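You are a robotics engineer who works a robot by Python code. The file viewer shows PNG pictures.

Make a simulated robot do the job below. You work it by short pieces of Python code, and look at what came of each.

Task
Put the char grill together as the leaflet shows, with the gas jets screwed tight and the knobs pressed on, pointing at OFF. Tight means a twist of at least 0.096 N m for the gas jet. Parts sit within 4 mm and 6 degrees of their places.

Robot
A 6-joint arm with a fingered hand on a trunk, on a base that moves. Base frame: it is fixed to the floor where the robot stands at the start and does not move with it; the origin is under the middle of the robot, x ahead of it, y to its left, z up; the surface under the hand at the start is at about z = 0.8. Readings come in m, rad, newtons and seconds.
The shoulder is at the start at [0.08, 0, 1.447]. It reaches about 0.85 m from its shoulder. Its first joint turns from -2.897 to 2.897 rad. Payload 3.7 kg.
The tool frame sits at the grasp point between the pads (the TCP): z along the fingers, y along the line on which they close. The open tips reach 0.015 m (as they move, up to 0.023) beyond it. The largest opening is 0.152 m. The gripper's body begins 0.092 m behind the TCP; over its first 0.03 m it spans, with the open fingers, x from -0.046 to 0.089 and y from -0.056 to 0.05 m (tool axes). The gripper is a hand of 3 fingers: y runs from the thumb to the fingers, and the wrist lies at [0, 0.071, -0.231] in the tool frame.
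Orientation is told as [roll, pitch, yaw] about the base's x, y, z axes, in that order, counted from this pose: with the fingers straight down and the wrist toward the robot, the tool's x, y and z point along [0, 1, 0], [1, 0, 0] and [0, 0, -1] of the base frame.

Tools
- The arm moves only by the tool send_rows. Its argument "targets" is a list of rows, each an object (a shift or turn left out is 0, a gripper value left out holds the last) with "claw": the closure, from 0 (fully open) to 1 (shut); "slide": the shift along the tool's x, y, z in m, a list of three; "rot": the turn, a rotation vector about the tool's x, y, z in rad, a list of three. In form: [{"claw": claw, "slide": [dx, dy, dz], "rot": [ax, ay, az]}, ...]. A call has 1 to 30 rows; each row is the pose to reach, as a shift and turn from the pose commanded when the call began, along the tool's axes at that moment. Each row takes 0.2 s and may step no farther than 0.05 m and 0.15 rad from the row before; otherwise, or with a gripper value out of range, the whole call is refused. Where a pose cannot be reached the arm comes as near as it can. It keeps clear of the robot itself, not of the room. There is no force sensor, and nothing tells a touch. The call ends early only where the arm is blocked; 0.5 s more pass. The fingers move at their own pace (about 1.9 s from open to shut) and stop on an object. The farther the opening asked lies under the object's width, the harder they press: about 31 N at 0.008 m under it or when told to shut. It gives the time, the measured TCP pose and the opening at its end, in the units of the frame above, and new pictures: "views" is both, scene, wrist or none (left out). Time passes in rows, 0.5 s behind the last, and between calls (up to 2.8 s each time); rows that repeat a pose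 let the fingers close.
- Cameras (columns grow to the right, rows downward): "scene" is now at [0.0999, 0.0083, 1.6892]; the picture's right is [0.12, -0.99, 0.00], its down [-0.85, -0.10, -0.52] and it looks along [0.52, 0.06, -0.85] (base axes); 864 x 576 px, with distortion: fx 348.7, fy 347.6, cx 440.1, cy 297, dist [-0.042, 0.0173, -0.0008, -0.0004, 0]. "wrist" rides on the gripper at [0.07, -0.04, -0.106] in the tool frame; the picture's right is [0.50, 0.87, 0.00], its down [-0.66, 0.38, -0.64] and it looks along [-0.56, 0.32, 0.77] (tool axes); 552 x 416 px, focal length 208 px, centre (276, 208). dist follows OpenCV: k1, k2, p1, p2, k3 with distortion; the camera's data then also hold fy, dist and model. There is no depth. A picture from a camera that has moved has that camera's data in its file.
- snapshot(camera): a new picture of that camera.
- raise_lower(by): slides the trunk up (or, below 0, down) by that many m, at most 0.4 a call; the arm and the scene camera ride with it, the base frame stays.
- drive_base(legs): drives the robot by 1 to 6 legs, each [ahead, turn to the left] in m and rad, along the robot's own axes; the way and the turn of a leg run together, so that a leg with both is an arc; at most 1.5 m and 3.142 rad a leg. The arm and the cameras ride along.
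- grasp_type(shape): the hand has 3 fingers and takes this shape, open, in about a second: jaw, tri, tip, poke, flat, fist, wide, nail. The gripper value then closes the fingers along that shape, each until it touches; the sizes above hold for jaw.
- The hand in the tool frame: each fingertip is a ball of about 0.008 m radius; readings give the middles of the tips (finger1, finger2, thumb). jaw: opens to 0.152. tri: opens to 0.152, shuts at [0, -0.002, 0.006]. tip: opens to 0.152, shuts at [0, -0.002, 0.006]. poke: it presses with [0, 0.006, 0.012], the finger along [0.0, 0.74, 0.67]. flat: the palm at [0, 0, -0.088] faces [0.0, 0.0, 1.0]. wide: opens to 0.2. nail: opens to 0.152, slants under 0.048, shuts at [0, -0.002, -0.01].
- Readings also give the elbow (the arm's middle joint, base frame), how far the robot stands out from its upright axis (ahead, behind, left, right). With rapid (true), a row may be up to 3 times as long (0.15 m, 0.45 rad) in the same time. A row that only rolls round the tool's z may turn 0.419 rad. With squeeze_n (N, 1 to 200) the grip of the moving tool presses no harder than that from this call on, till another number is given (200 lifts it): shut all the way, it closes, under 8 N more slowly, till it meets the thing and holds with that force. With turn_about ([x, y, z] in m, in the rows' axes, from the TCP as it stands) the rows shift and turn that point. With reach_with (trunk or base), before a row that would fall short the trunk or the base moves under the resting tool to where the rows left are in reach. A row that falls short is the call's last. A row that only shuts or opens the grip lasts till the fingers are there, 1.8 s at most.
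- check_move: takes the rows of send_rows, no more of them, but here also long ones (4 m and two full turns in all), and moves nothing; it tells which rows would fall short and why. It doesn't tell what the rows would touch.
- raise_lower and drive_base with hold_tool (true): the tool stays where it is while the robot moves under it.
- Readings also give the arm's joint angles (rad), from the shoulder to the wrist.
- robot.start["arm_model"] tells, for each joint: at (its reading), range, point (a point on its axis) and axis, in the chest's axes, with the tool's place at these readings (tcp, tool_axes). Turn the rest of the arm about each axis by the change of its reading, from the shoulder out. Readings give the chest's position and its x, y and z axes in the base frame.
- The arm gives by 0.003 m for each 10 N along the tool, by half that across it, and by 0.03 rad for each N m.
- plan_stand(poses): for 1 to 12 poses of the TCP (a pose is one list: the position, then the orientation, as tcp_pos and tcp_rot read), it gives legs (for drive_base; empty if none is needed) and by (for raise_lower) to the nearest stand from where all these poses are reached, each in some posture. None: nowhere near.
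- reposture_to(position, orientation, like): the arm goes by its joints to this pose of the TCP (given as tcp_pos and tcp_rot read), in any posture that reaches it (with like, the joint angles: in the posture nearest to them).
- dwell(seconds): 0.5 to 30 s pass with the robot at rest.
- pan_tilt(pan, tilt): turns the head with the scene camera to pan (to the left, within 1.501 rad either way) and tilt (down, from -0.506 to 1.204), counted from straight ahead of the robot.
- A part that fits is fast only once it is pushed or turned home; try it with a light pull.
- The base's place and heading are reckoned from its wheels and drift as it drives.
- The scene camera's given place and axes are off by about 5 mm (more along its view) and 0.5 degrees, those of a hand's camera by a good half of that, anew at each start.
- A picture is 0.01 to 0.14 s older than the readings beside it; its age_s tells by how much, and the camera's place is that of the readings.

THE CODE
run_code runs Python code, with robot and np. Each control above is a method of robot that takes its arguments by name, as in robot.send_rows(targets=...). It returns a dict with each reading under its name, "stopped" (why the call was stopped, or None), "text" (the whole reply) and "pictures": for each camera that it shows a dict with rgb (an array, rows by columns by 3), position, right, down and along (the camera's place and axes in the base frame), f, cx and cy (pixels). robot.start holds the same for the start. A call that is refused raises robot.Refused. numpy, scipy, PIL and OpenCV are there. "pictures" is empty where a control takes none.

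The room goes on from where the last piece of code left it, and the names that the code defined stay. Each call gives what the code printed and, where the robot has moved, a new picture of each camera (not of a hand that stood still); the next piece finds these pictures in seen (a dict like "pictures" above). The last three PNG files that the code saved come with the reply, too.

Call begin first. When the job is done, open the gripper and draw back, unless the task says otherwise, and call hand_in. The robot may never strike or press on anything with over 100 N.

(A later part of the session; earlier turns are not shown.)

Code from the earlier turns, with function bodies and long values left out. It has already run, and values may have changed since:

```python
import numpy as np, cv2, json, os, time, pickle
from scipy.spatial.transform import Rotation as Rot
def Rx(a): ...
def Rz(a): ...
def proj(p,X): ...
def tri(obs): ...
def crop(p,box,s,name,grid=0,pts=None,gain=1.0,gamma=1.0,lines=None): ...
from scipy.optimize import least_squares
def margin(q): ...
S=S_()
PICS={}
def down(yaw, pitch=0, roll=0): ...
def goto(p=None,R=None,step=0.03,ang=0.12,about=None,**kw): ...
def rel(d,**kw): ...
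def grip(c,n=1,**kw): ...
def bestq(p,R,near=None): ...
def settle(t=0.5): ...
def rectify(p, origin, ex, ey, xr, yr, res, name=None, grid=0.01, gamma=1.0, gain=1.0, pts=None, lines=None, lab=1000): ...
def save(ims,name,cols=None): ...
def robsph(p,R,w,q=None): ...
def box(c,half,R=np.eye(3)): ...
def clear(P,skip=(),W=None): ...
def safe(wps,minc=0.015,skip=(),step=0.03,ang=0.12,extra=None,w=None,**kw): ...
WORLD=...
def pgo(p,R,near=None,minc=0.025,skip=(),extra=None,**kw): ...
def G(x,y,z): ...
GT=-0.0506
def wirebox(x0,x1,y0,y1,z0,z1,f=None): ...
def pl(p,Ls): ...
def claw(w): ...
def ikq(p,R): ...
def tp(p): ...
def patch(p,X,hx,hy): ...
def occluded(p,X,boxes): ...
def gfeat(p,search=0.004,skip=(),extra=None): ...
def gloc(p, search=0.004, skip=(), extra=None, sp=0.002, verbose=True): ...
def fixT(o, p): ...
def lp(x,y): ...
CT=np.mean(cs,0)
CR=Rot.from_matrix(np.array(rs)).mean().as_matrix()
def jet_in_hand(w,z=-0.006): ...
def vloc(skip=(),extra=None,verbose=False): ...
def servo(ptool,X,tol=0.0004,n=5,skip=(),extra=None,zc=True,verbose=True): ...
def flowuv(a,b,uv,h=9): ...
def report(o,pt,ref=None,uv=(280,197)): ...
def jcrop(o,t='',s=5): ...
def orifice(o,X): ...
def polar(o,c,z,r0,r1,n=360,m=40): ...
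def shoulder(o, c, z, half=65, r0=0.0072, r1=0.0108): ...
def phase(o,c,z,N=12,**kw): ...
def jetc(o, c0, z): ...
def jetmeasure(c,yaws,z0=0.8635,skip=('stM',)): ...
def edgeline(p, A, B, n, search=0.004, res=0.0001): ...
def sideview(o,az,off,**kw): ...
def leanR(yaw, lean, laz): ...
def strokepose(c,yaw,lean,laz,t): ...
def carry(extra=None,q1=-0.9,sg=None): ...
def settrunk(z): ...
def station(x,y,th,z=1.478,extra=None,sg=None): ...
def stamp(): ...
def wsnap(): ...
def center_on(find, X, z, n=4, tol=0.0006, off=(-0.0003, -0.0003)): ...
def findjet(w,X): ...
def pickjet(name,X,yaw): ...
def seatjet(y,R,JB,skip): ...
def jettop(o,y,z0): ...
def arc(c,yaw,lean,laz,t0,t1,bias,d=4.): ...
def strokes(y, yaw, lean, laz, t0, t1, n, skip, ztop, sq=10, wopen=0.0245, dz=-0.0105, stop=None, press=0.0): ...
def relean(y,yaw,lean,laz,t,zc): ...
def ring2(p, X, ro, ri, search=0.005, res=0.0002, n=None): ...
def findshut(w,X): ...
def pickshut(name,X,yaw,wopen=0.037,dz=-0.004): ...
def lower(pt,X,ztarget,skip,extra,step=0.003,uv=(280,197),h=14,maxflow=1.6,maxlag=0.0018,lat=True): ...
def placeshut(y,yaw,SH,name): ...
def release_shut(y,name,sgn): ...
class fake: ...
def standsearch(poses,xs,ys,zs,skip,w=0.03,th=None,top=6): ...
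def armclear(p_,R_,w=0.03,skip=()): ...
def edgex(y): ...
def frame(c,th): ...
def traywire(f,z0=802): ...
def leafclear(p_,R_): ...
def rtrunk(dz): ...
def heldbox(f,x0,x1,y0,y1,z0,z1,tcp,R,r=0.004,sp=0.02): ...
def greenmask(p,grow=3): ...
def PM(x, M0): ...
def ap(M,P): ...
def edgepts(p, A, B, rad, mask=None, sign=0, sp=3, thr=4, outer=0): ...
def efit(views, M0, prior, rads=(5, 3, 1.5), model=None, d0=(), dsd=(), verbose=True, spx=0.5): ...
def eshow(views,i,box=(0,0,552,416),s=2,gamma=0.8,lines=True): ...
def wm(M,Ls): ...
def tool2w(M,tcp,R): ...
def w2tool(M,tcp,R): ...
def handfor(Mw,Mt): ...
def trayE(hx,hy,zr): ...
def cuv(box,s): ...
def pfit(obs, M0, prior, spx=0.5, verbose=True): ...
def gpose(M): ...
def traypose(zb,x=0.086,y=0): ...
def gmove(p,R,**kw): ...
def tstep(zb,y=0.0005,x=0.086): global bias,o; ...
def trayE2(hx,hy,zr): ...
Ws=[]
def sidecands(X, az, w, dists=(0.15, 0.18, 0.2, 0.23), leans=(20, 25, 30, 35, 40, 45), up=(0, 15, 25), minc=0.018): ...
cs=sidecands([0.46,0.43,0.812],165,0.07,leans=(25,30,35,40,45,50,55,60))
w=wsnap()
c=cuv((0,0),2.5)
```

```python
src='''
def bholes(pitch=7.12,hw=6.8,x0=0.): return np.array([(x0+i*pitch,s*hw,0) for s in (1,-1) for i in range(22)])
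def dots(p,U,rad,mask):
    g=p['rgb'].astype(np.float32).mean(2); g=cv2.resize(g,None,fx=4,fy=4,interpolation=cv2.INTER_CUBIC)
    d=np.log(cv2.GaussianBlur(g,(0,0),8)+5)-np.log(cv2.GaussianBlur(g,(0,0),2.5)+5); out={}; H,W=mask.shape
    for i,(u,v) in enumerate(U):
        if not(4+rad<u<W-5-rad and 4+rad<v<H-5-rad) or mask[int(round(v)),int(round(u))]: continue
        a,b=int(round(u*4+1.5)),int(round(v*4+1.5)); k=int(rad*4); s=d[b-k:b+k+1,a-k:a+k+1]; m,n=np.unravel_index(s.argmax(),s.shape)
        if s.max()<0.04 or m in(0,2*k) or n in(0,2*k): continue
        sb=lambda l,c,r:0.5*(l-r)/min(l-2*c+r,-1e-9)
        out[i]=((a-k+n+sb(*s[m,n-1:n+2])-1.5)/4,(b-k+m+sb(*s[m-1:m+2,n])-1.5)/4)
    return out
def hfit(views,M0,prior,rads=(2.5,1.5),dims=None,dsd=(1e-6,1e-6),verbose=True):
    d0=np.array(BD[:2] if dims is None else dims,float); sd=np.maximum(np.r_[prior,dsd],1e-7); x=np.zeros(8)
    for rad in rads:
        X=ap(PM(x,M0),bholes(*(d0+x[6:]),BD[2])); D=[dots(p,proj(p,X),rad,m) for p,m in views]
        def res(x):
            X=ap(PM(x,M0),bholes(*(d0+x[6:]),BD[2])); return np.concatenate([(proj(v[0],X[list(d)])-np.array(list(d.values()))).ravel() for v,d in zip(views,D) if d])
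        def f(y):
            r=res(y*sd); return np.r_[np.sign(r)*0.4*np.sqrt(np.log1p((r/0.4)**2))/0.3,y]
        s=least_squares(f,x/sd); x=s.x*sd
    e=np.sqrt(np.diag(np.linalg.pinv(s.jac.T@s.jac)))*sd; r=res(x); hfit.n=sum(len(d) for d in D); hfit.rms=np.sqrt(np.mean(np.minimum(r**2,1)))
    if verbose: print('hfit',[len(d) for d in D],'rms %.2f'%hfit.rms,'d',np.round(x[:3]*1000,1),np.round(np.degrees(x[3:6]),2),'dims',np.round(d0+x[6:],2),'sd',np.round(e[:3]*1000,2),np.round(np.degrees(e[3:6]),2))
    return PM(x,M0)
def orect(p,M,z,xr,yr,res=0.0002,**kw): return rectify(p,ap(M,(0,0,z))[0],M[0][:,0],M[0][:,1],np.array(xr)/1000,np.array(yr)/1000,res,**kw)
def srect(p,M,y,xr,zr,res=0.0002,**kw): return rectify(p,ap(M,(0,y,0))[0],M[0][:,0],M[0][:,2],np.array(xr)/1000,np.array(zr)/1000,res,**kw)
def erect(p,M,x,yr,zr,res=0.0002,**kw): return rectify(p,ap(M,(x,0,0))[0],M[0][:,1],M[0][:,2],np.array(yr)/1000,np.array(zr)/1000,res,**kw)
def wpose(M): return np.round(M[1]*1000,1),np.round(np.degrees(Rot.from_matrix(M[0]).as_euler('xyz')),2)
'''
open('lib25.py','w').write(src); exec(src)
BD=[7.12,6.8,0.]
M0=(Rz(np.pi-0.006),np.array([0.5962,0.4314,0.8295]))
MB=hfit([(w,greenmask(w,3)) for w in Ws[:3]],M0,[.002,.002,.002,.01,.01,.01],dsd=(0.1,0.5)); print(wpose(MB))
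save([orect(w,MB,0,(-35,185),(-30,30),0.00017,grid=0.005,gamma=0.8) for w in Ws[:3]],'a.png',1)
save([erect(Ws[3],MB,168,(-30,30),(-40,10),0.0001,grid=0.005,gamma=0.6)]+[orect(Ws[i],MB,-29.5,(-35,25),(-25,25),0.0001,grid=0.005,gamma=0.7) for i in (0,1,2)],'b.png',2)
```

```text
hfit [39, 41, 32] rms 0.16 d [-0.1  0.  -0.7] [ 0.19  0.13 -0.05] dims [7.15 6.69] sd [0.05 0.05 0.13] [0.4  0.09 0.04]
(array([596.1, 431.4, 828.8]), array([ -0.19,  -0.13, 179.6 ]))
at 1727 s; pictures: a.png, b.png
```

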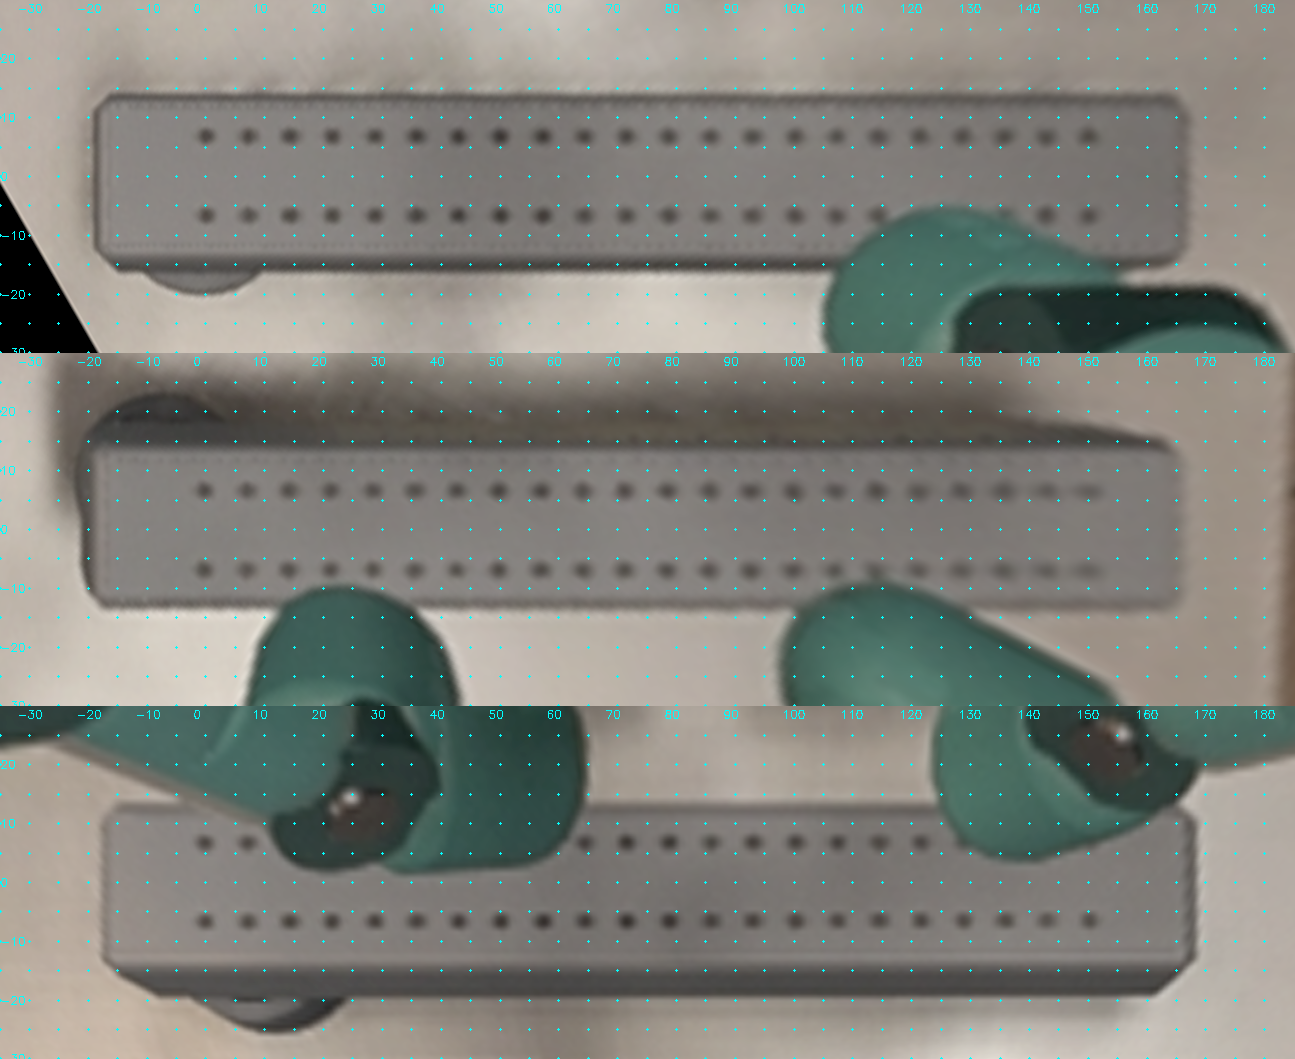

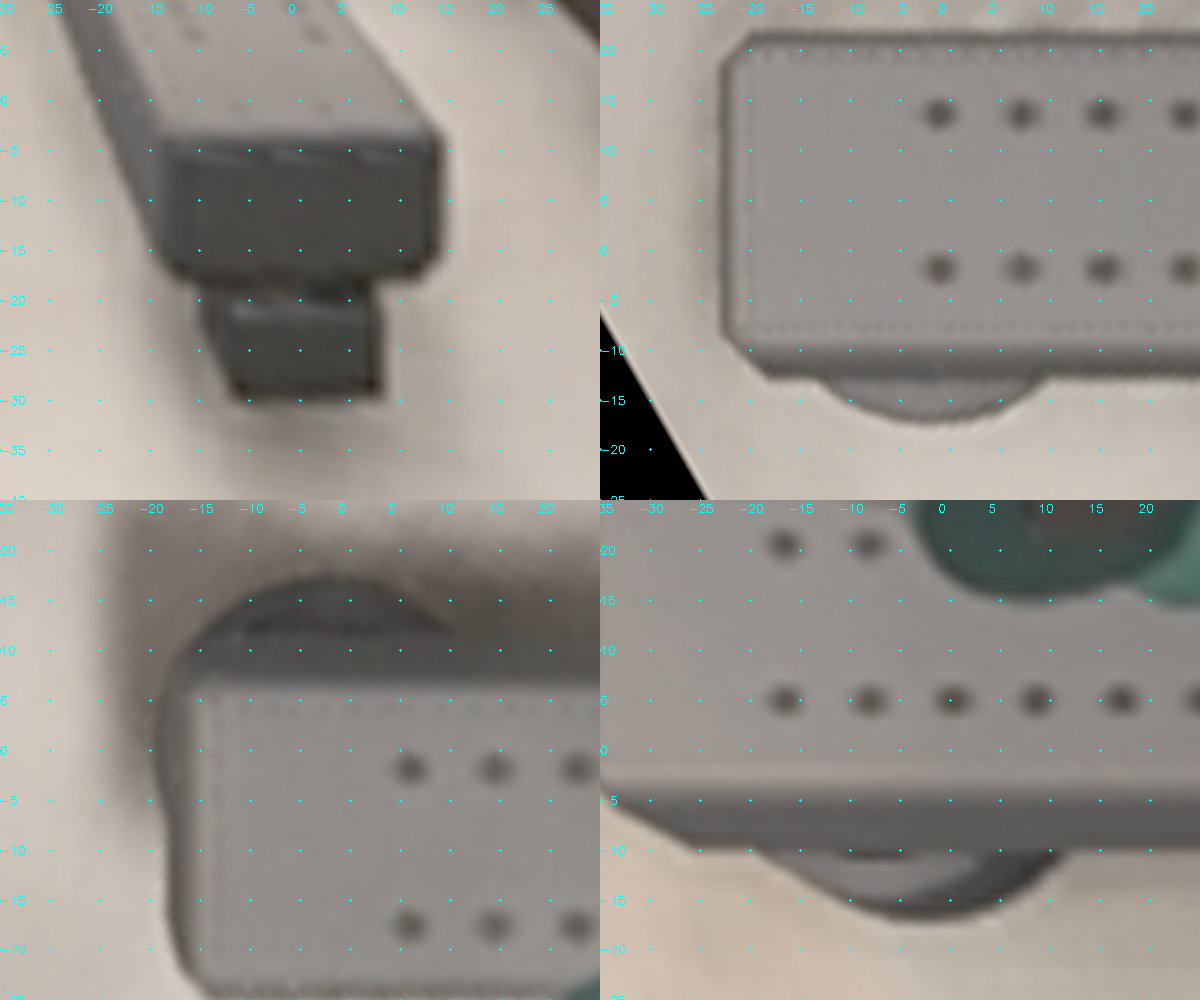

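```python
BD=[7.15,6.7,2.0]   # origin now over the socket's centre
MB=(MB[0],ap(MB,(-2,0,0))[0])
def bgrasp(M,side,lean=0,xg=72,zg=-1.3,off=7.1):
    # side=+1: the finger pair on the burner's +y side; lean: the wrist toward the burner's +y, deg
    R=M[0]@Rx(-np.radians(lean))@down(90*side); c=ap(M,(xg,0,zg-6))[0]
    return c+R@np.array([0,off/1000,-0.006]),R
def burnbox(M): return box(ap(M,(76,0,-14))[0],[0.095,0.014,0.014],M[0])
MBg=lambda y,z=0.8885:(Rz(GT),G(0,y,z))
for side_ in (1,-1):
    p_,R_=bgrasp(MB,side_); print('side',side_,'pick',[round(ikq(p_+[0,0,h],R_)[1],2) for h in (0,0.05,0.1,0.2)],clear(robsph(p_,R_,0.055,ikq(p_,R_)[0]),('burnA',)))
    p_,R_=bgrasp(MBg(0),side_); print('   place here',[round(ikq(p_+[0,0,h],R_)[1],2) for h in (0,0.05,0.1,0.2)],clear(robsph(p_,R_,0.055,ikq(p_,R_)[0])))
    with fake(0.06,-0.18,-0.05,1.478): print('   place at the grill stand',[round(ikq(p_+[0,0,h],R_)[1],2) for h in (0,0.05,0.1,0.2)])
```

```text
side 1 pick [np.float64(0.74), np.float64(0.72), np.float64(0.7), np.float64(0.45)] (np.float64(0.010392128468081085), 'grates')
   place here [np.float64(0.82), np.float64(0.67), np.float64(0.52), np.float64(0.25)] (np.float64(0.021938462510448814), 'gfin')
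   place at the grill stand [np.float64(0.43), np.float64(0.27), np.float64(0.12), np.float64(-0.11)]
side -1 pick [-1, -1, -1, np.float64(-0.24)] (np.float64(0.0028254096762115252), 'grates')
   place here [-1, -1, np.float64(0.01), np.float64(-0.29)] (np.float64(0.02193846251044879), 'gfin')
   place at the grill stand [np.float64(0.44), np.float64(0.28), np.float64(0.14), np.float64(-0.1)]
at 1727 s; pictures: none, as the robot has not moved
```

```python
WORLD['burnA']=burnbox(MB)
p_,R_=bgrasp(MB,1)
grip(claw(0.056)); pgo(p_+[0,0,0.07],R_,minc=0.02); safe([(p_+[0,0,0.035],R_)],minc=0.004,step=0.012); settle()
w=wsnap(); MB=hfit([(w,greenmask(w,3))],MB,[.002,.002,.0007,.003,.003,.01]); print(wpose(MB))
p_,R_=bgrasp(MB,1); bias=S.pc-w['tcp']; print(bias)
safe([(p_+bias+[0,0,0.012],R_),(p_+bias,R_)],minc=0.004,step=0.008,skip=('burnA',)); settle()
w1=wsnap(); Mt=hfit([(tp(w1),greenmask(w1,3))],w2tool(MB,w1['tcp'],w1['R']),[.002,.002,.002,.003,.003,.01]); print('grip point in tool',ap(Mt,(72,0,0))*1000)
crop(w1,(0,0,552,416),2.5,'a.png',gamma=0.8,pts=proj(tp(w1),ap(Mt,bholes(*BD))));
```

```text
hfit [44] rms 0.09 d [-0.6  0.2 -0.4] [-0.01 -0.05 -0.06] dims [7.15 6.7 ] sd [0.06 0.09 0.27] [0.17 0.11 0.05]
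(array([597.5, 431.6, 828.4]), array([ -0.18,  -0.07, 179.55]))
[-0.0024  0.0006 -0.0021]
hfit [43] rms 0.33 d [-0.8  0.3  1.4] [-0.03 -0.31  0.06] dims [7.15 6.7 ] sd [0.06 0.1  0.23] [0.16 0.1  0.05]
grip point in tool [[ 0.3381 -6.9407 -2.4888]]
at 1736 s; pictures: scene, wrist, a.png
```

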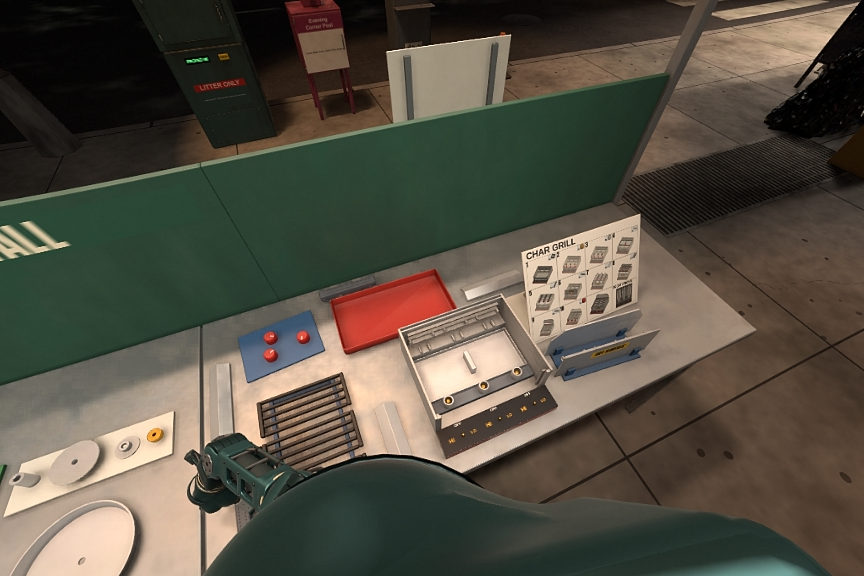

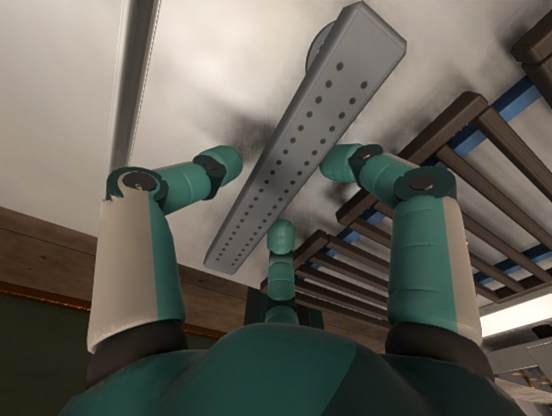

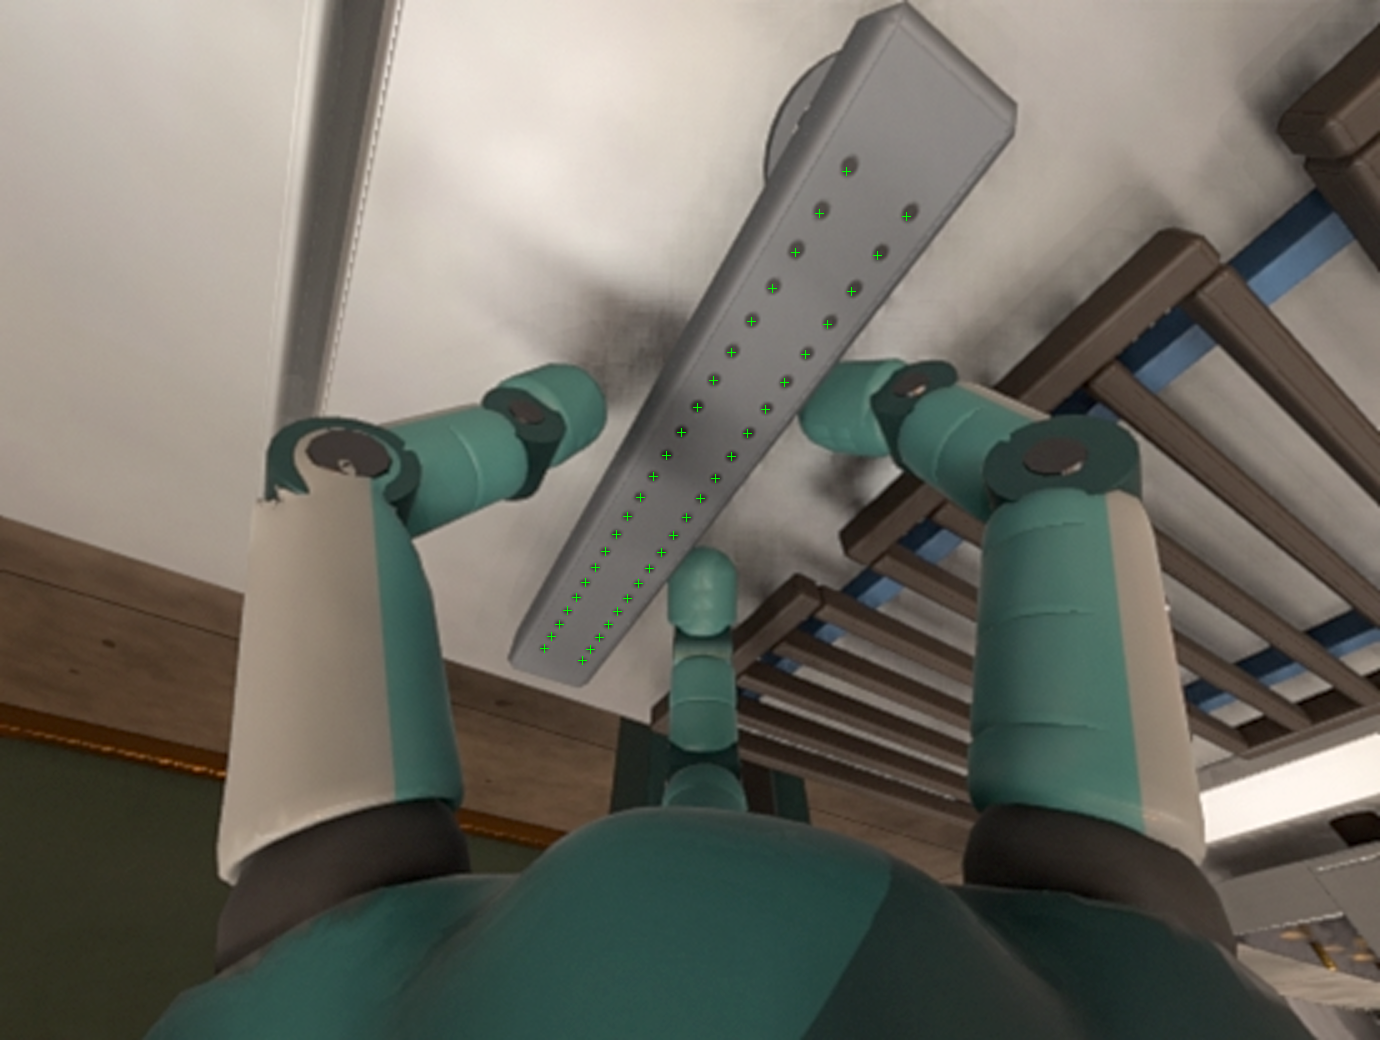

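```python
src=open('lib25.py').read().replace("r=res(y*sd); return np.r_[np.sign(r)*0.4*np.sqrt(np.log1p((r/0.4)**2))/0.3,y]","r=res(y*sd); k=0.4 if rad<2 else 1.5; return np.r_[np.sign(r)*k*np.sqrt(np.log1p((r/k)**2))/0.3,y]").replace("rads=(2.5,1.5)","rads=(3,2.5,2,1.5)")
open('lib25.py','w').write(src); exec(src)
def inhand(w,Mt,v=True): 
    return hfit([(tp(w),greenmask(w,3))],Mt,[.002,.002,.002,.03,.03,.03],verbose=v)
Mt=inhand(w1,Mt); print('grip point in tool',ap(Mt,(72,0,0))*1000)
grip(claw(0.042),squeeze_n=200); print(S.w,np.hypot(*S.tips[:,:2].T))
grip(claw(0.034)); grip(claw(0.034),n=2); print(S.w,np.hypot(*S.tips[:,:2].T),S.tips[:,2])
w2=wsnap(); Mt2=inhand(w2,Mt); print('grip point in tool',ap(Mt2,(72,0,0))*1000)
rel([0,0,0.03],step=0.008); settle(); print(S.w,np.hypot(*S.tips[:,:2].T))
w3=wsnap(); Mt3=inhand(w3,Mt2); print('grip point in tool',ap(Mt3,(72,0,0))*1000,wpose(tool2w(Mt3,w3['tcp'],w3['R'])))
crop(w3,(0,0,552,416),2.5,'a.png',gamma=0.8,pts=proj(tp(w3),ap(Mt3,bholes(*BD))));
```

```text
hfit [44] rms 0.34 d [-0.1  0.1  0.4] [-0.2  -0.2   0.05] dims [7.15 6.7 ] sd [0.06 0.1  0.26] [0.45 0.12 0.05]
grip point in tool [[ 0.2865 -6.8792 -2.2985]]
0.043 [0.021  0.0209 0.0322]
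0.0426 [0.0103 0.0099 0.0346] [-0.0018 -0.0017  0.0065]
hfit [11] rms 0.56 d [ 0.3 -0.5  4.4] [ 0.38 -1.7   0.89] dims [7.15 6.7 ] sd [0.13 0.33 0.83] [1.71 0.33 0.17]
grip point in tool [[ 0.6346 -8.4679 -0.0088]]
0.0428 [0.0103 0.0099 0.0351]
hfit [10] rms 0.52 d [-0.2  0.1  0.4] [0.03 0.23 0.06] dims [7.15 6.7 ] sd [0.08 0.26 0.71] [1.71 0.32 0.15]
grip point in tool [[ 0.4118 -8.4129  0.6973]] (array([597.2, 431.7, 852.2]), array([ -0.3 ,  -1.9 , 178.44]))
at 1740 s; pictures: scene, wrist, a.png
```

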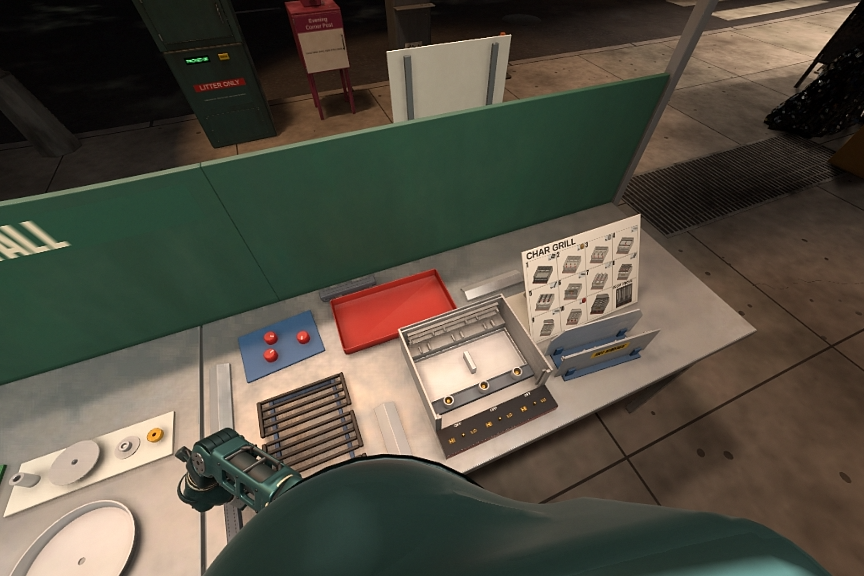

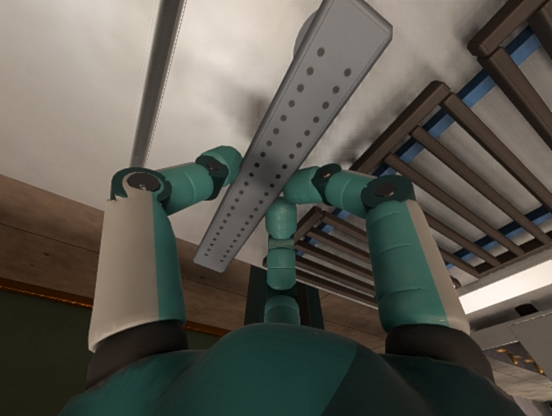

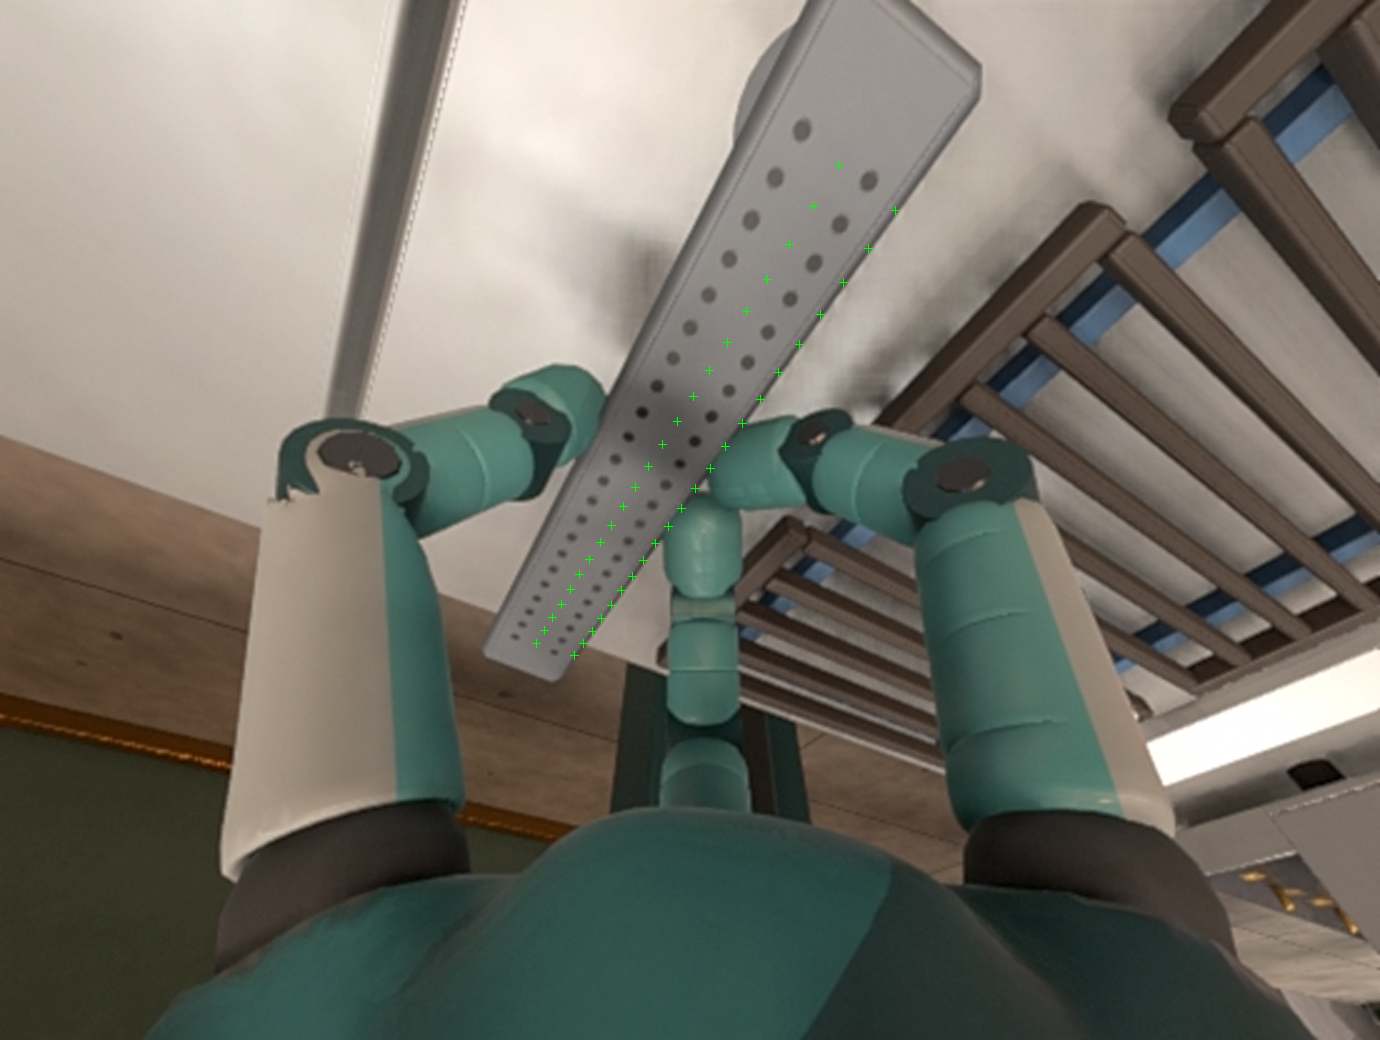

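```python
c=cuv((0,0),2.5); T=tp(w3); H=bholes(*BD)
M1=pfit([(T,H[22],c(802,130)),(T,H[0],c(868,181)),(T,H[43],c(515,636)),(T,H[21],c(555,652))],Mt,[.01,.01,.01,.3,.1,.1])
Mt3=hfit([(T,greenmask(w3,3))],M1,[.005,.005,.005,.2,.05,.05]); print('grip point in tool',ap(Mt3,(72,0,0))*1000,wpose(tool2w(Mt3,w3['tcp'],w3['R'])))
Mt2=hfit([(tp(w2),greenmask(w2,3))],Mt3,[.005,.005,.005,.2,.05,.05]); print('on table',ap(Mt2,(72,0,0))*1000,wpose(tool2w(Mt2,w2['tcp'],w2['R'])))
def bwire(): return wirebox(-16.5,170,-13.8,13.8,-14.5,0,f=lambda x,y,z:np.array([x,y,z]))+wirebox(155,170,-7.5,7.5,-28,-14.5,f=lambda x,y,z:np.array([x,y,z]))+[np.array([(17.4*np.cos(a),17.4*np.sin(a),z) for a in np.linspace(0,6.283,25)]) for z in (-28,-17)]
crop(w3,(150,0,420,300),4,'a.png',gamma=0.8,pts=proj(T,ap(Mt3,H)),lines=pl(T,wm(Mt3,bwire())));
print(S.tips)
```

```text
pfit d [  0.7 -10.2  -2.4] [-4.64  0.88 -0.14] res [-0.   0.1  0.  -0.1  0.2  0.1 -0.3 -0.1]
hfit [42] rms 0.37 d [-0.7  0.6  1. ] [ 0.4  -0.22  0.3 ] dims [7.15 6.7 ] sd [0.07 0.1  0.29] [0.49 0.12 0.05]
grip point in tool [[  0.2561 -16.6638  -2.8275]] (array([597.2, 440.9, 858.5]), array([  4.34,   0.25, 179.21]))
hfit [43] rms 0.31 d [-0.   0.1  0.3] [ 0.43 -0.37 -0.04] dims [7.15 6.7 ] sd [0.06 0.08 0.26] [0.5  0.12 0.05]
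on table [[  0.2207 -16.5444  -2.9522]] (array([596.6, 440.7, 827.7]), array([  3.79,  -0.29, 179.31]))
[[ 0.0087  0.0056 -0.0018]
 [-0.0088  0.0046 -0.0017]
 [-0.0001 -0.0351  0.0061]]
at 1740 s; pictures: a.png
```

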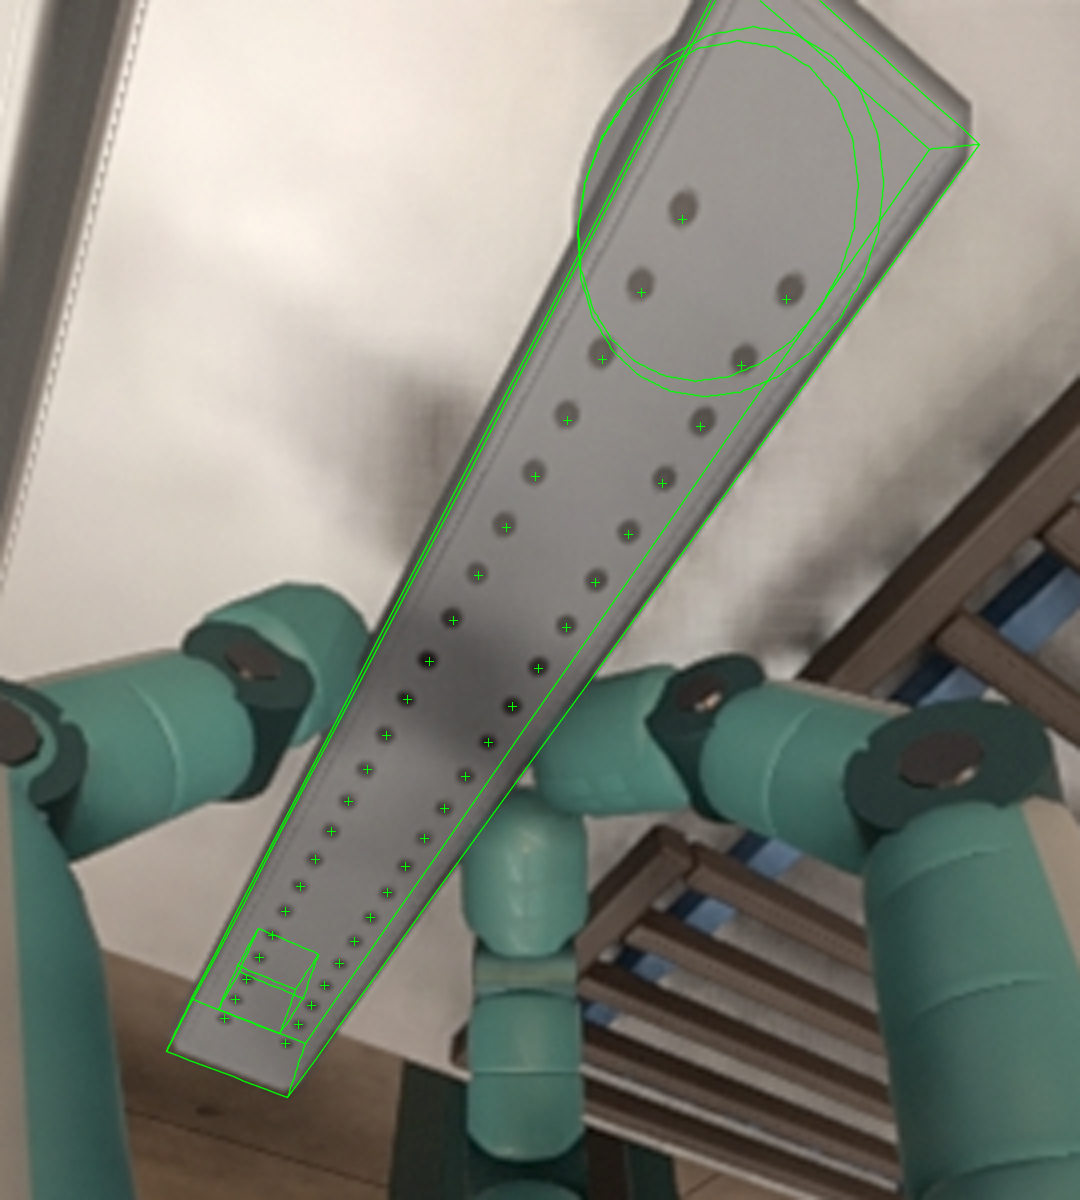

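```python
src='''
def dots2(p,M,rad,mask):
    res=0.0002; im=orect(p,M,0,(-6,160),(-14,14),res,grid=0); g=np.log(im.astype(np.float32).mean(2)+5)
    d=cv2.GaussianBlur(g,(0,0),9)-cv2.GaussianBlur(g,(0,0),4); H=bholes(*BD); U=proj(p,ap(M,H)); out={}; hh,ww=mask.shape; k=int(rad/0.2)
    for i,((x,y,_),(u,v)) in enumerate(zip(H,U)):
        if not(5<u<ww-6 and 5<v<hh-6) or mask[int(round(v)),int(round(u))]: continue
        a,b=int(round((x+6)/0.2-.5)),int(round((14-y)/0.2-.5)); s=d[b-k:b+k+1,a-k:a+k+1]; m,n=np.unravel_index(s.argmax(),s.shape)
        if s.max()<0.015 or m in(0,2*k) or n in(0,2*k): continue
        sb=lambda l,c,r:0.5*(l-r)/min(l-2*c+r,-1e-9)
        out[i]=proj(p,ap(M,((a-k+n+sb(*s[m,n-1:n+2])+.5)*0.2-6,14-(b-k+m+sb(*s[m-1:m+2,n])+.5)*0.2,0)))[0]
    return out
def hfit(views,M0,prior,rads=(3,2.4,1.6,1.2),dsd=(1e-6,1e-6),verbose=True):
    d0=np.array(BD[:2]); sd=np.maximum(np.r_[prior,dsd],1e-7); x=np.zeros(8)
    for rad in rads:
        D=[dots2(p,PM(x,M0),rad,m) for p,m in views]
        def res(x):
            X=ap(PM(x,M0),bholes(*(d0+x[6:]),BD[2])); return np.concatenate([(proj(v[0],X[list(d)])-np.array(list(d.values()))).ravel() for v,d in zip(views,D) if d])
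        def f(y):
            r=res(y*sd); k=0.4 if rad<2 else 1.5; return np.r_[np.sign(r)*k*np.sqrt(np.log1p((r/k)**2))/0.25,y]
        s=least_squares(f,x/sd); x=s.x*sd
    e=np.sqrt(np.diag(np.linalg.pinv(s.jac.T@s.jac)))*sd; r=res(x); hfit.n=sum(len(d) for d in D); hfit.rms=np.sqrt(np.mean(np.minimum(r**2,1)))
    if verbose: print('hfit',[len(d) for d in D],'rms %.2f'%hfit.rms,'d',np.round(x[:3]*1000,1),np.round(np.degrees(x[3:6]),2),'dims',np.round(d0+x[6:],2),'sd',np.round(e[:3]*1000,2),np.round(np.degrees(e[3:6]),2))
    return PM(x,M0)
'''
open('lib26.py','w').write(src); exec(src)
Mt3=hfit([(T,greenmask(w3,3))],M1,[.005,.005,.005,.2,.05,.05]); print('grip point in tool',ap(Mt3,(72,0,0))*1000,wpose(tool2w(Mt3,w3['tcp'],w3['R'])))
Mt1=hfit([(tp(w1),greenmask(w1,3))],Mt,[.005,.005,.005,.2,.05,.05]); print('before',ap(Mt1,(72,0,0))*1000,wpose(tool2w(Mt1,w1['tcp'],w1['R'])))
MBx=hfit([(w,greenmask(w,3)) for w in Ws[:3]],MB,[.002,.002,.002,.01,.01,.01],dsd=(0.1,0.5)); print(wpose(MBx))
crop(w3,(150,0,420,300),4,'a.png',gamma=0.8,pts=proj(T,ap(Mt3,H)),lines=pl(T,wm(Mt3,bwire())));
```

```text
hfit [44] rms 0.06 d [-0.  -0.2 -0.7] [0.24 0.28 0.  ] dims [7.15 6.7 ] sd [0.04 0.05 0.18] [0.37 0.08 0.03]
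grip point in tool [[  0.9647 -17.044   -3.9298]] (array([597.9, 441.6, 860.2]), array([  4.5 ,   0.75, 179.5 ]))
hfit [44] rms 0.07 d [ 0.7 -0.5 -1.8] [-0.07  0.51 -0.13] dims [7.15 6.7 ] sd [0.04 0.07 0.18] [0.35 0.08 0.04]
before [[ 1.0116 -7.2213 -3.4256]] (array([597.4, 431.7, 828.3]), array([  0.11,  -0.08, 179.57]))
hfit [39, 41, 32] rms 0.16 d [ 0.6 -0.2  0.4] [0.14 0.06 0.06] dims [7.15 6.69] sd [0.04 0.05 0.11] [0.36 0.07 0.03]
(array([598.1, 431.4, 828.8]), array([ -0.32,  -0.14, 179.6 ]))
at 1740 s; pictures: a.png
```

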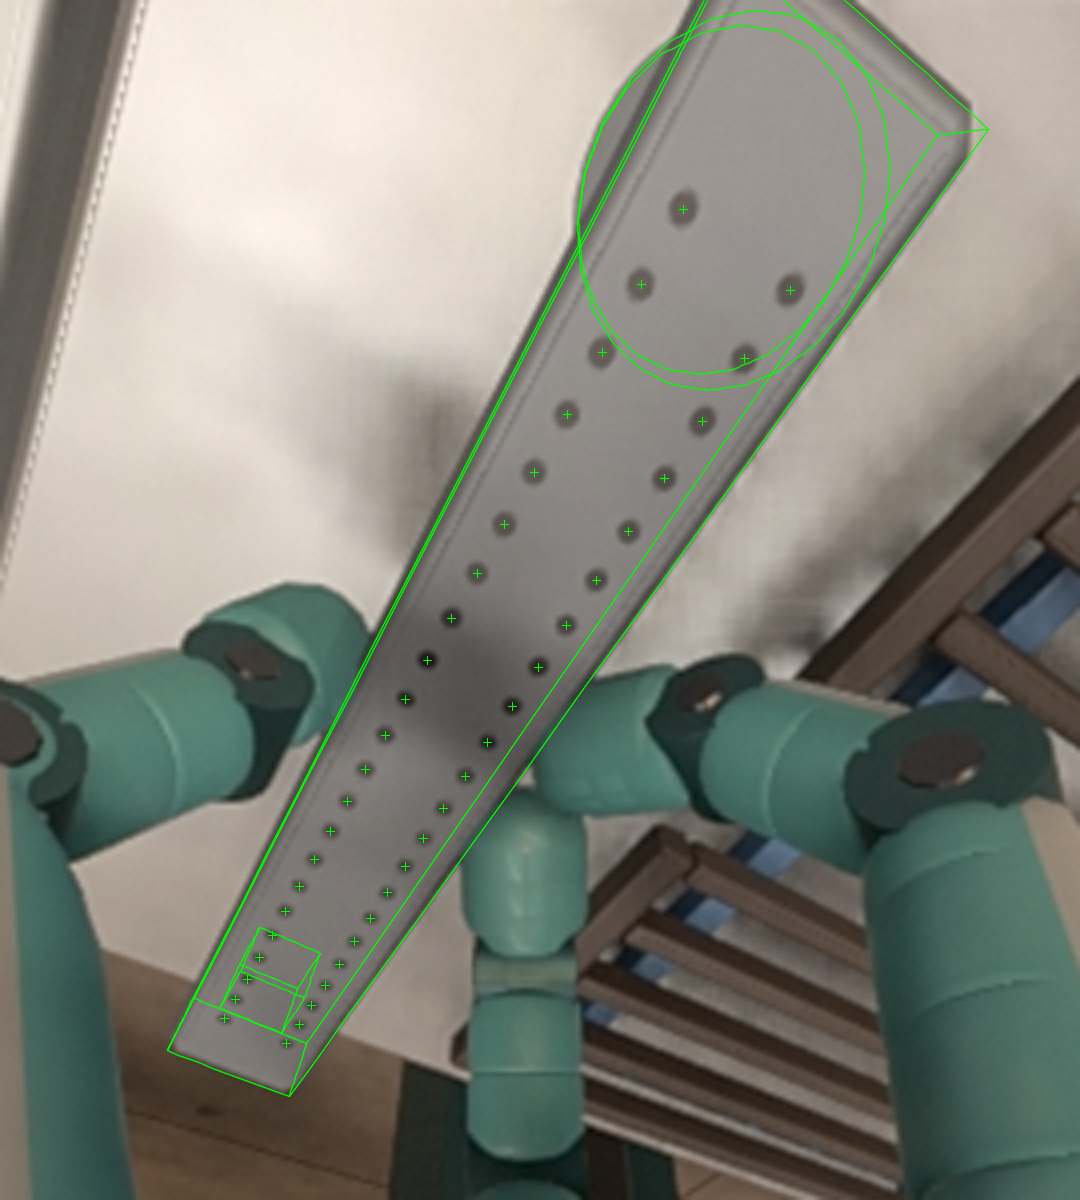

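```python
Mw=(Rz(np.radians(179.55)),np.array([0.5975,0.441,0.8285]))
p_,R_=handfor(Mw,Mt3); bias=S.pc-w3['tcp']
goto(p_+bias+[0,0,0.012],R_,step=0.008,ang=0.04); w=wsnap(); Mt4=inhand(w,Mt3); print(wpose(tool2w(Mt4,w['tcp'],w['R'])))
p_,R_=handfor(Mw,Mt4); bias=S.pc-w['tcp']
goto(p_+bias,R_,step=0.004); w=wsnap(); Mt4=inhand(w,Mt4); print(wpose(tool2w(Mt4,w['tcp'],w['R'])))
for ww in (0.040,0.044,0.048,0.052,0.06):
    grip(claw(ww)); w=wsnap(); Mt4=inhand(w,Mt4,False); print(ww,S.w,np.round(np.hypot(*S.tips[:,:2].T)*1000,1),np.round(S.tips[:,2]*1000,1),hfit.n,round(hfit.rms,2),wpose(tool2w(Mt4,w['tcp'],w['R'])))
crop(w,(150,0,420,300),3,'a.png',gamma=0.8,pts=proj(tp(w),ap(Mt4,H)));
```

```text
hfit [44] rms 0.06 d [-0.  -0.1 -0.1] [ 0.02  0.13 -0.01] dims [7.15 6.7 ] sd [0.04 0.05 0.18] [0.36 0.08 0.03]
(array([597. , 439.9, 840.7]), array([  0.12,   0.13, 179.62]))
hfit [44] rms 0.07 d [ 0.  -0.   0.1] [ 0.02 -0.09  0.01] dims [7.15 6.7 ] sd [0.04 0.05 0.18] [0.36 0.08 0.03]
(array([599.2, 442.7, 828.7]), array([  0.22,   0.04, 179.61]))
0.04 0.0421 [11.3 11.5 35.3] [-0.9 -0.5  7.4] 44 0.06 (array([598.9, 442.3, 828.8]), array([ -0.8 ,   0.03, 179.64]))
0.044 0.0423 [28.5 28.  31.5] [6.6 6.1 7. ] 10 0.43 (array([598.7, 445.4, 836.9]), array([  -1.6 ,    4.23, -179.81]))
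0.048 0.0483 [32.1 31.8 32. ] [6.8 5.7 6.3] 7 0.22 (array([600.3, 445.2, 838.3]), array([   0.2 ,    4.32, -179.43]))
0.052 0.0503 [34.2 34.8 33.8] [7.3 6.3 6.7] 8 0.4 (array([600.3, 445.1, 839.2]), array([  -2.13,    4.76, -179.45]))
0.06 0.0585 [37.6 38.6 38.1] [7.8 7.  6.3] 11 0.49 (array([599.4, 445.1, 841.8]), array([  -2.43,    6.13, -179.5 ]))
at 1746 s; pictures: scene, wrist, a.png
```

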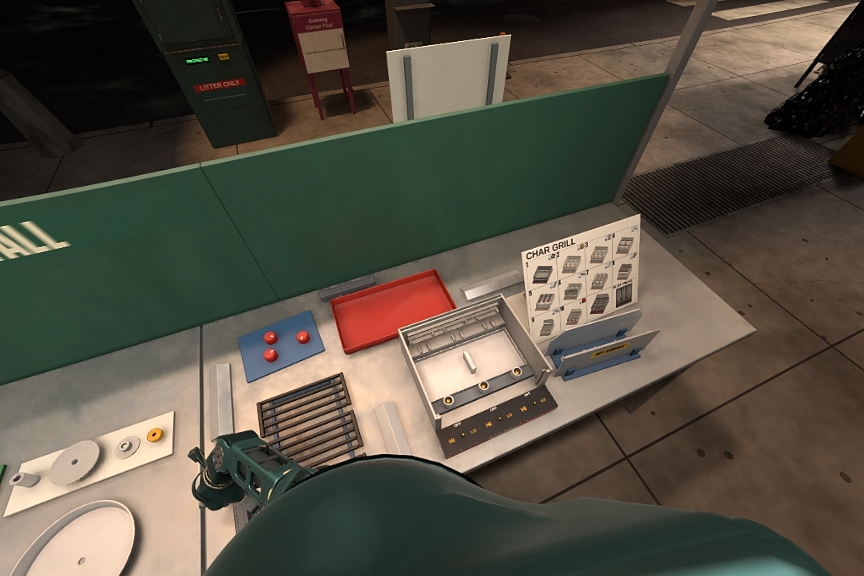

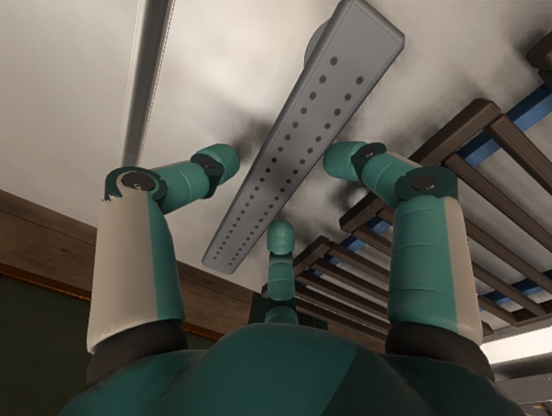

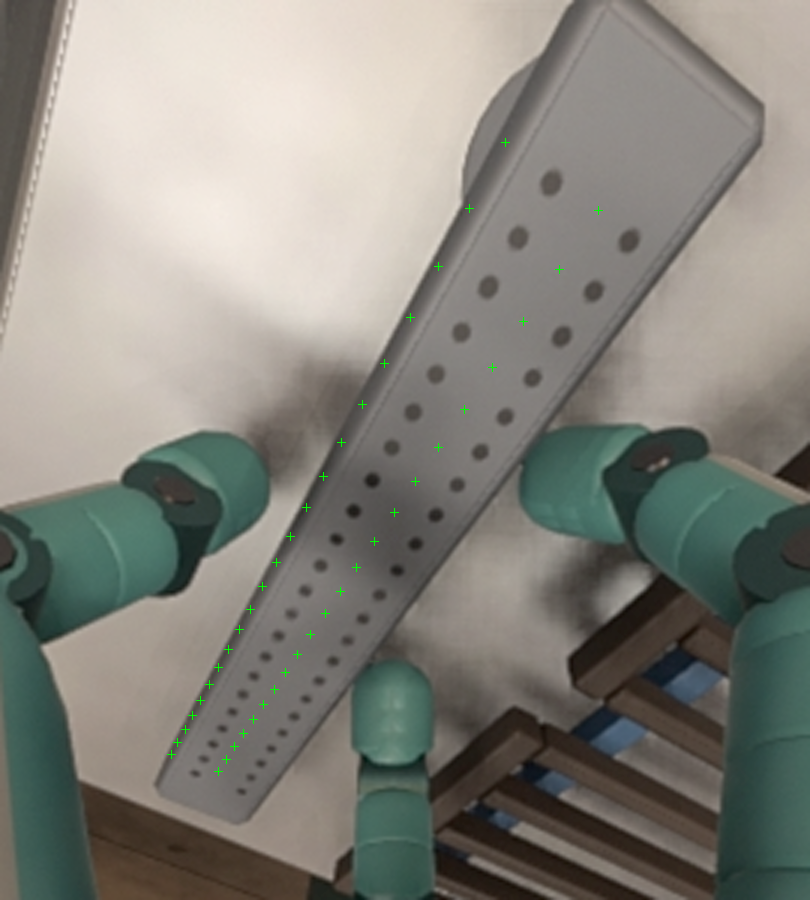

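```python
src='''
def bsearch(p,M,mask,ry=14,rx=11):
    res=0.0003; im=orect(p,M,0,(-6-rx,160+rx),(-9-ry,9+ry),res,grid=0); g=np.log(im.astype(np.float32).mean(2)+5)
    d=np.clip(cv2.GaussianBlur(g,(0,0),6)-cv2.GaussianBlur(g,(0,0),2.7),-0.05,0.08); H=bholes(*BD); best=(-9,)
    ok=orect(dict(p,rgb=np.dstack([(~mask).astype(np.uint8)*255]*3)),M,0,(-6-rx,160+rx),(-9-ry,9+ry),res,grid=0)[...,0]>128; d=d*ok
    DX,DY=np.meshgrid(np.arange(-rx,rx+.1,0.6),np.arange(-ry,ry+.1,0.6))
    for a in np.radians(np.arange(-4,4.1,0.5)):
      for sc in (0.985,1,1.015):
        P=(H-[77,0,0])@Rz(a).T*sc+[77,0,0]; s=0
        for dx,wt in ((0,1),(3.57,-0.5),(-3.57,-0.5)):
            X=P[:,0,None,None]+DX+dx; Y=P[:,1,None,None]+DY
            s=s+wt*d[np.clip(((9+ry-Y)/0.3).astype(int),0,d.shape[0]-1),np.clip(((X+6+rx)/0.3).astype(int),0,d.shape[1]-1)].sum(0)
        i=np.unravel_index(s.argmax(),s.shape)
        if s[i]>best[0]: best=(s[i],a,DX[i],DY[i])
    _,a,dx,dy=best; R=M[0]@Rz(a); return R,ap(M,(77+dx,dy,0))[0]-R@[0.077,0,0]
def inhand(w,Mt,v=True,wide=False):
    T=tp(w); m=greenmask(w,3)
    if not wide:
        try:
            M=hfit([(T,m)],Mt,[.003,.003,.003,.08,.04,.04],verbose=False)
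            if hfit.n>25 and hfit.rms<0.15: return M
        except Exception: pass
    return hfit([(T,m)],bsearch(T,Mt,m),[.003,.003,.003,.08,.04,.04],verbose=v)
def tipstate(): return 'w %.1f r'%(S.w*1000),np.round(np.hypot(*S.tips[:,:2].T)*1000,1),np.round(S.tips[:,2]*1000,1)
'''
open('lib27.py','w').write(src); exec(src)
Mt4=inhand(w,w2tool(Mw,w['tcp'],w['R']),wide=True); MB=tool2w(Mt4,w['tcp'],w['R']); print(wpose(MB))
MB=(Rz(np.arctan2(MB[0][1,0],MB[0][0,0])),MB[1])
p_,R_=bgrasp(MB,1,zg=-2.5,off=9); bias=S.pc-w['tcp']; goto(p_+bias,R_,step=0.004,ang=0.04)
w=wsnap(); Mt4=inhand(w,w2tool(MB,w['tcp'],w['R'])); print(ap(Mt4,(72,0,0))*1000)
for sq in (5,10):
    grip(1.0,squeeze_n=sq); grip(1.0,n=4); w=wsnap(); Mt4=inhand(w,Mt4); print(sq,*tipstate(),hfit.n,round(hfit.rms,2),np.round(ap(Mt4,(72,0,0))*1000,1),wpose(tool2w(Mt4,w['tcp'],w['R'])))
crop(w,(150,0,420,300),3,'a.png',gamma=0.8,pts=proj(tp(w),ap(Mt4,H)));
```

```text
hfit [44] rms 0.07 d [-0.3 -0.3  0.7] [-0.09  0.01 -0.1 ] dims [7.15 6.7 ] sd [0.04 0.06 0.18] [0.37 0.08 0.04]
(array([599.2, 436.2, 827.8]), array([   0.09,    0.02, -179.85]))
[[ 0.8087 -9.2465 -2.767 ]]
5 w 38.6 r [23.4 22.3 30.2] [5.7 6.2 6.4] 44 0.06 [[  1.3 -10.5  -2.9]] (array([599.5, 436.1, 827.9]), array([  0.2 ,   0.02, 179.47]))
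10 w 37.1 r [20.8 19.7 31.2] [3.8 4.2 7.1] 44 0.06 [[  1.4 -11.3  -3. ]] (array([599.7, 436.7, 828.2]), array([  1.09,   0.06, 179.37]))
at 1751 s; pictures: scene, wrist, a.png
```

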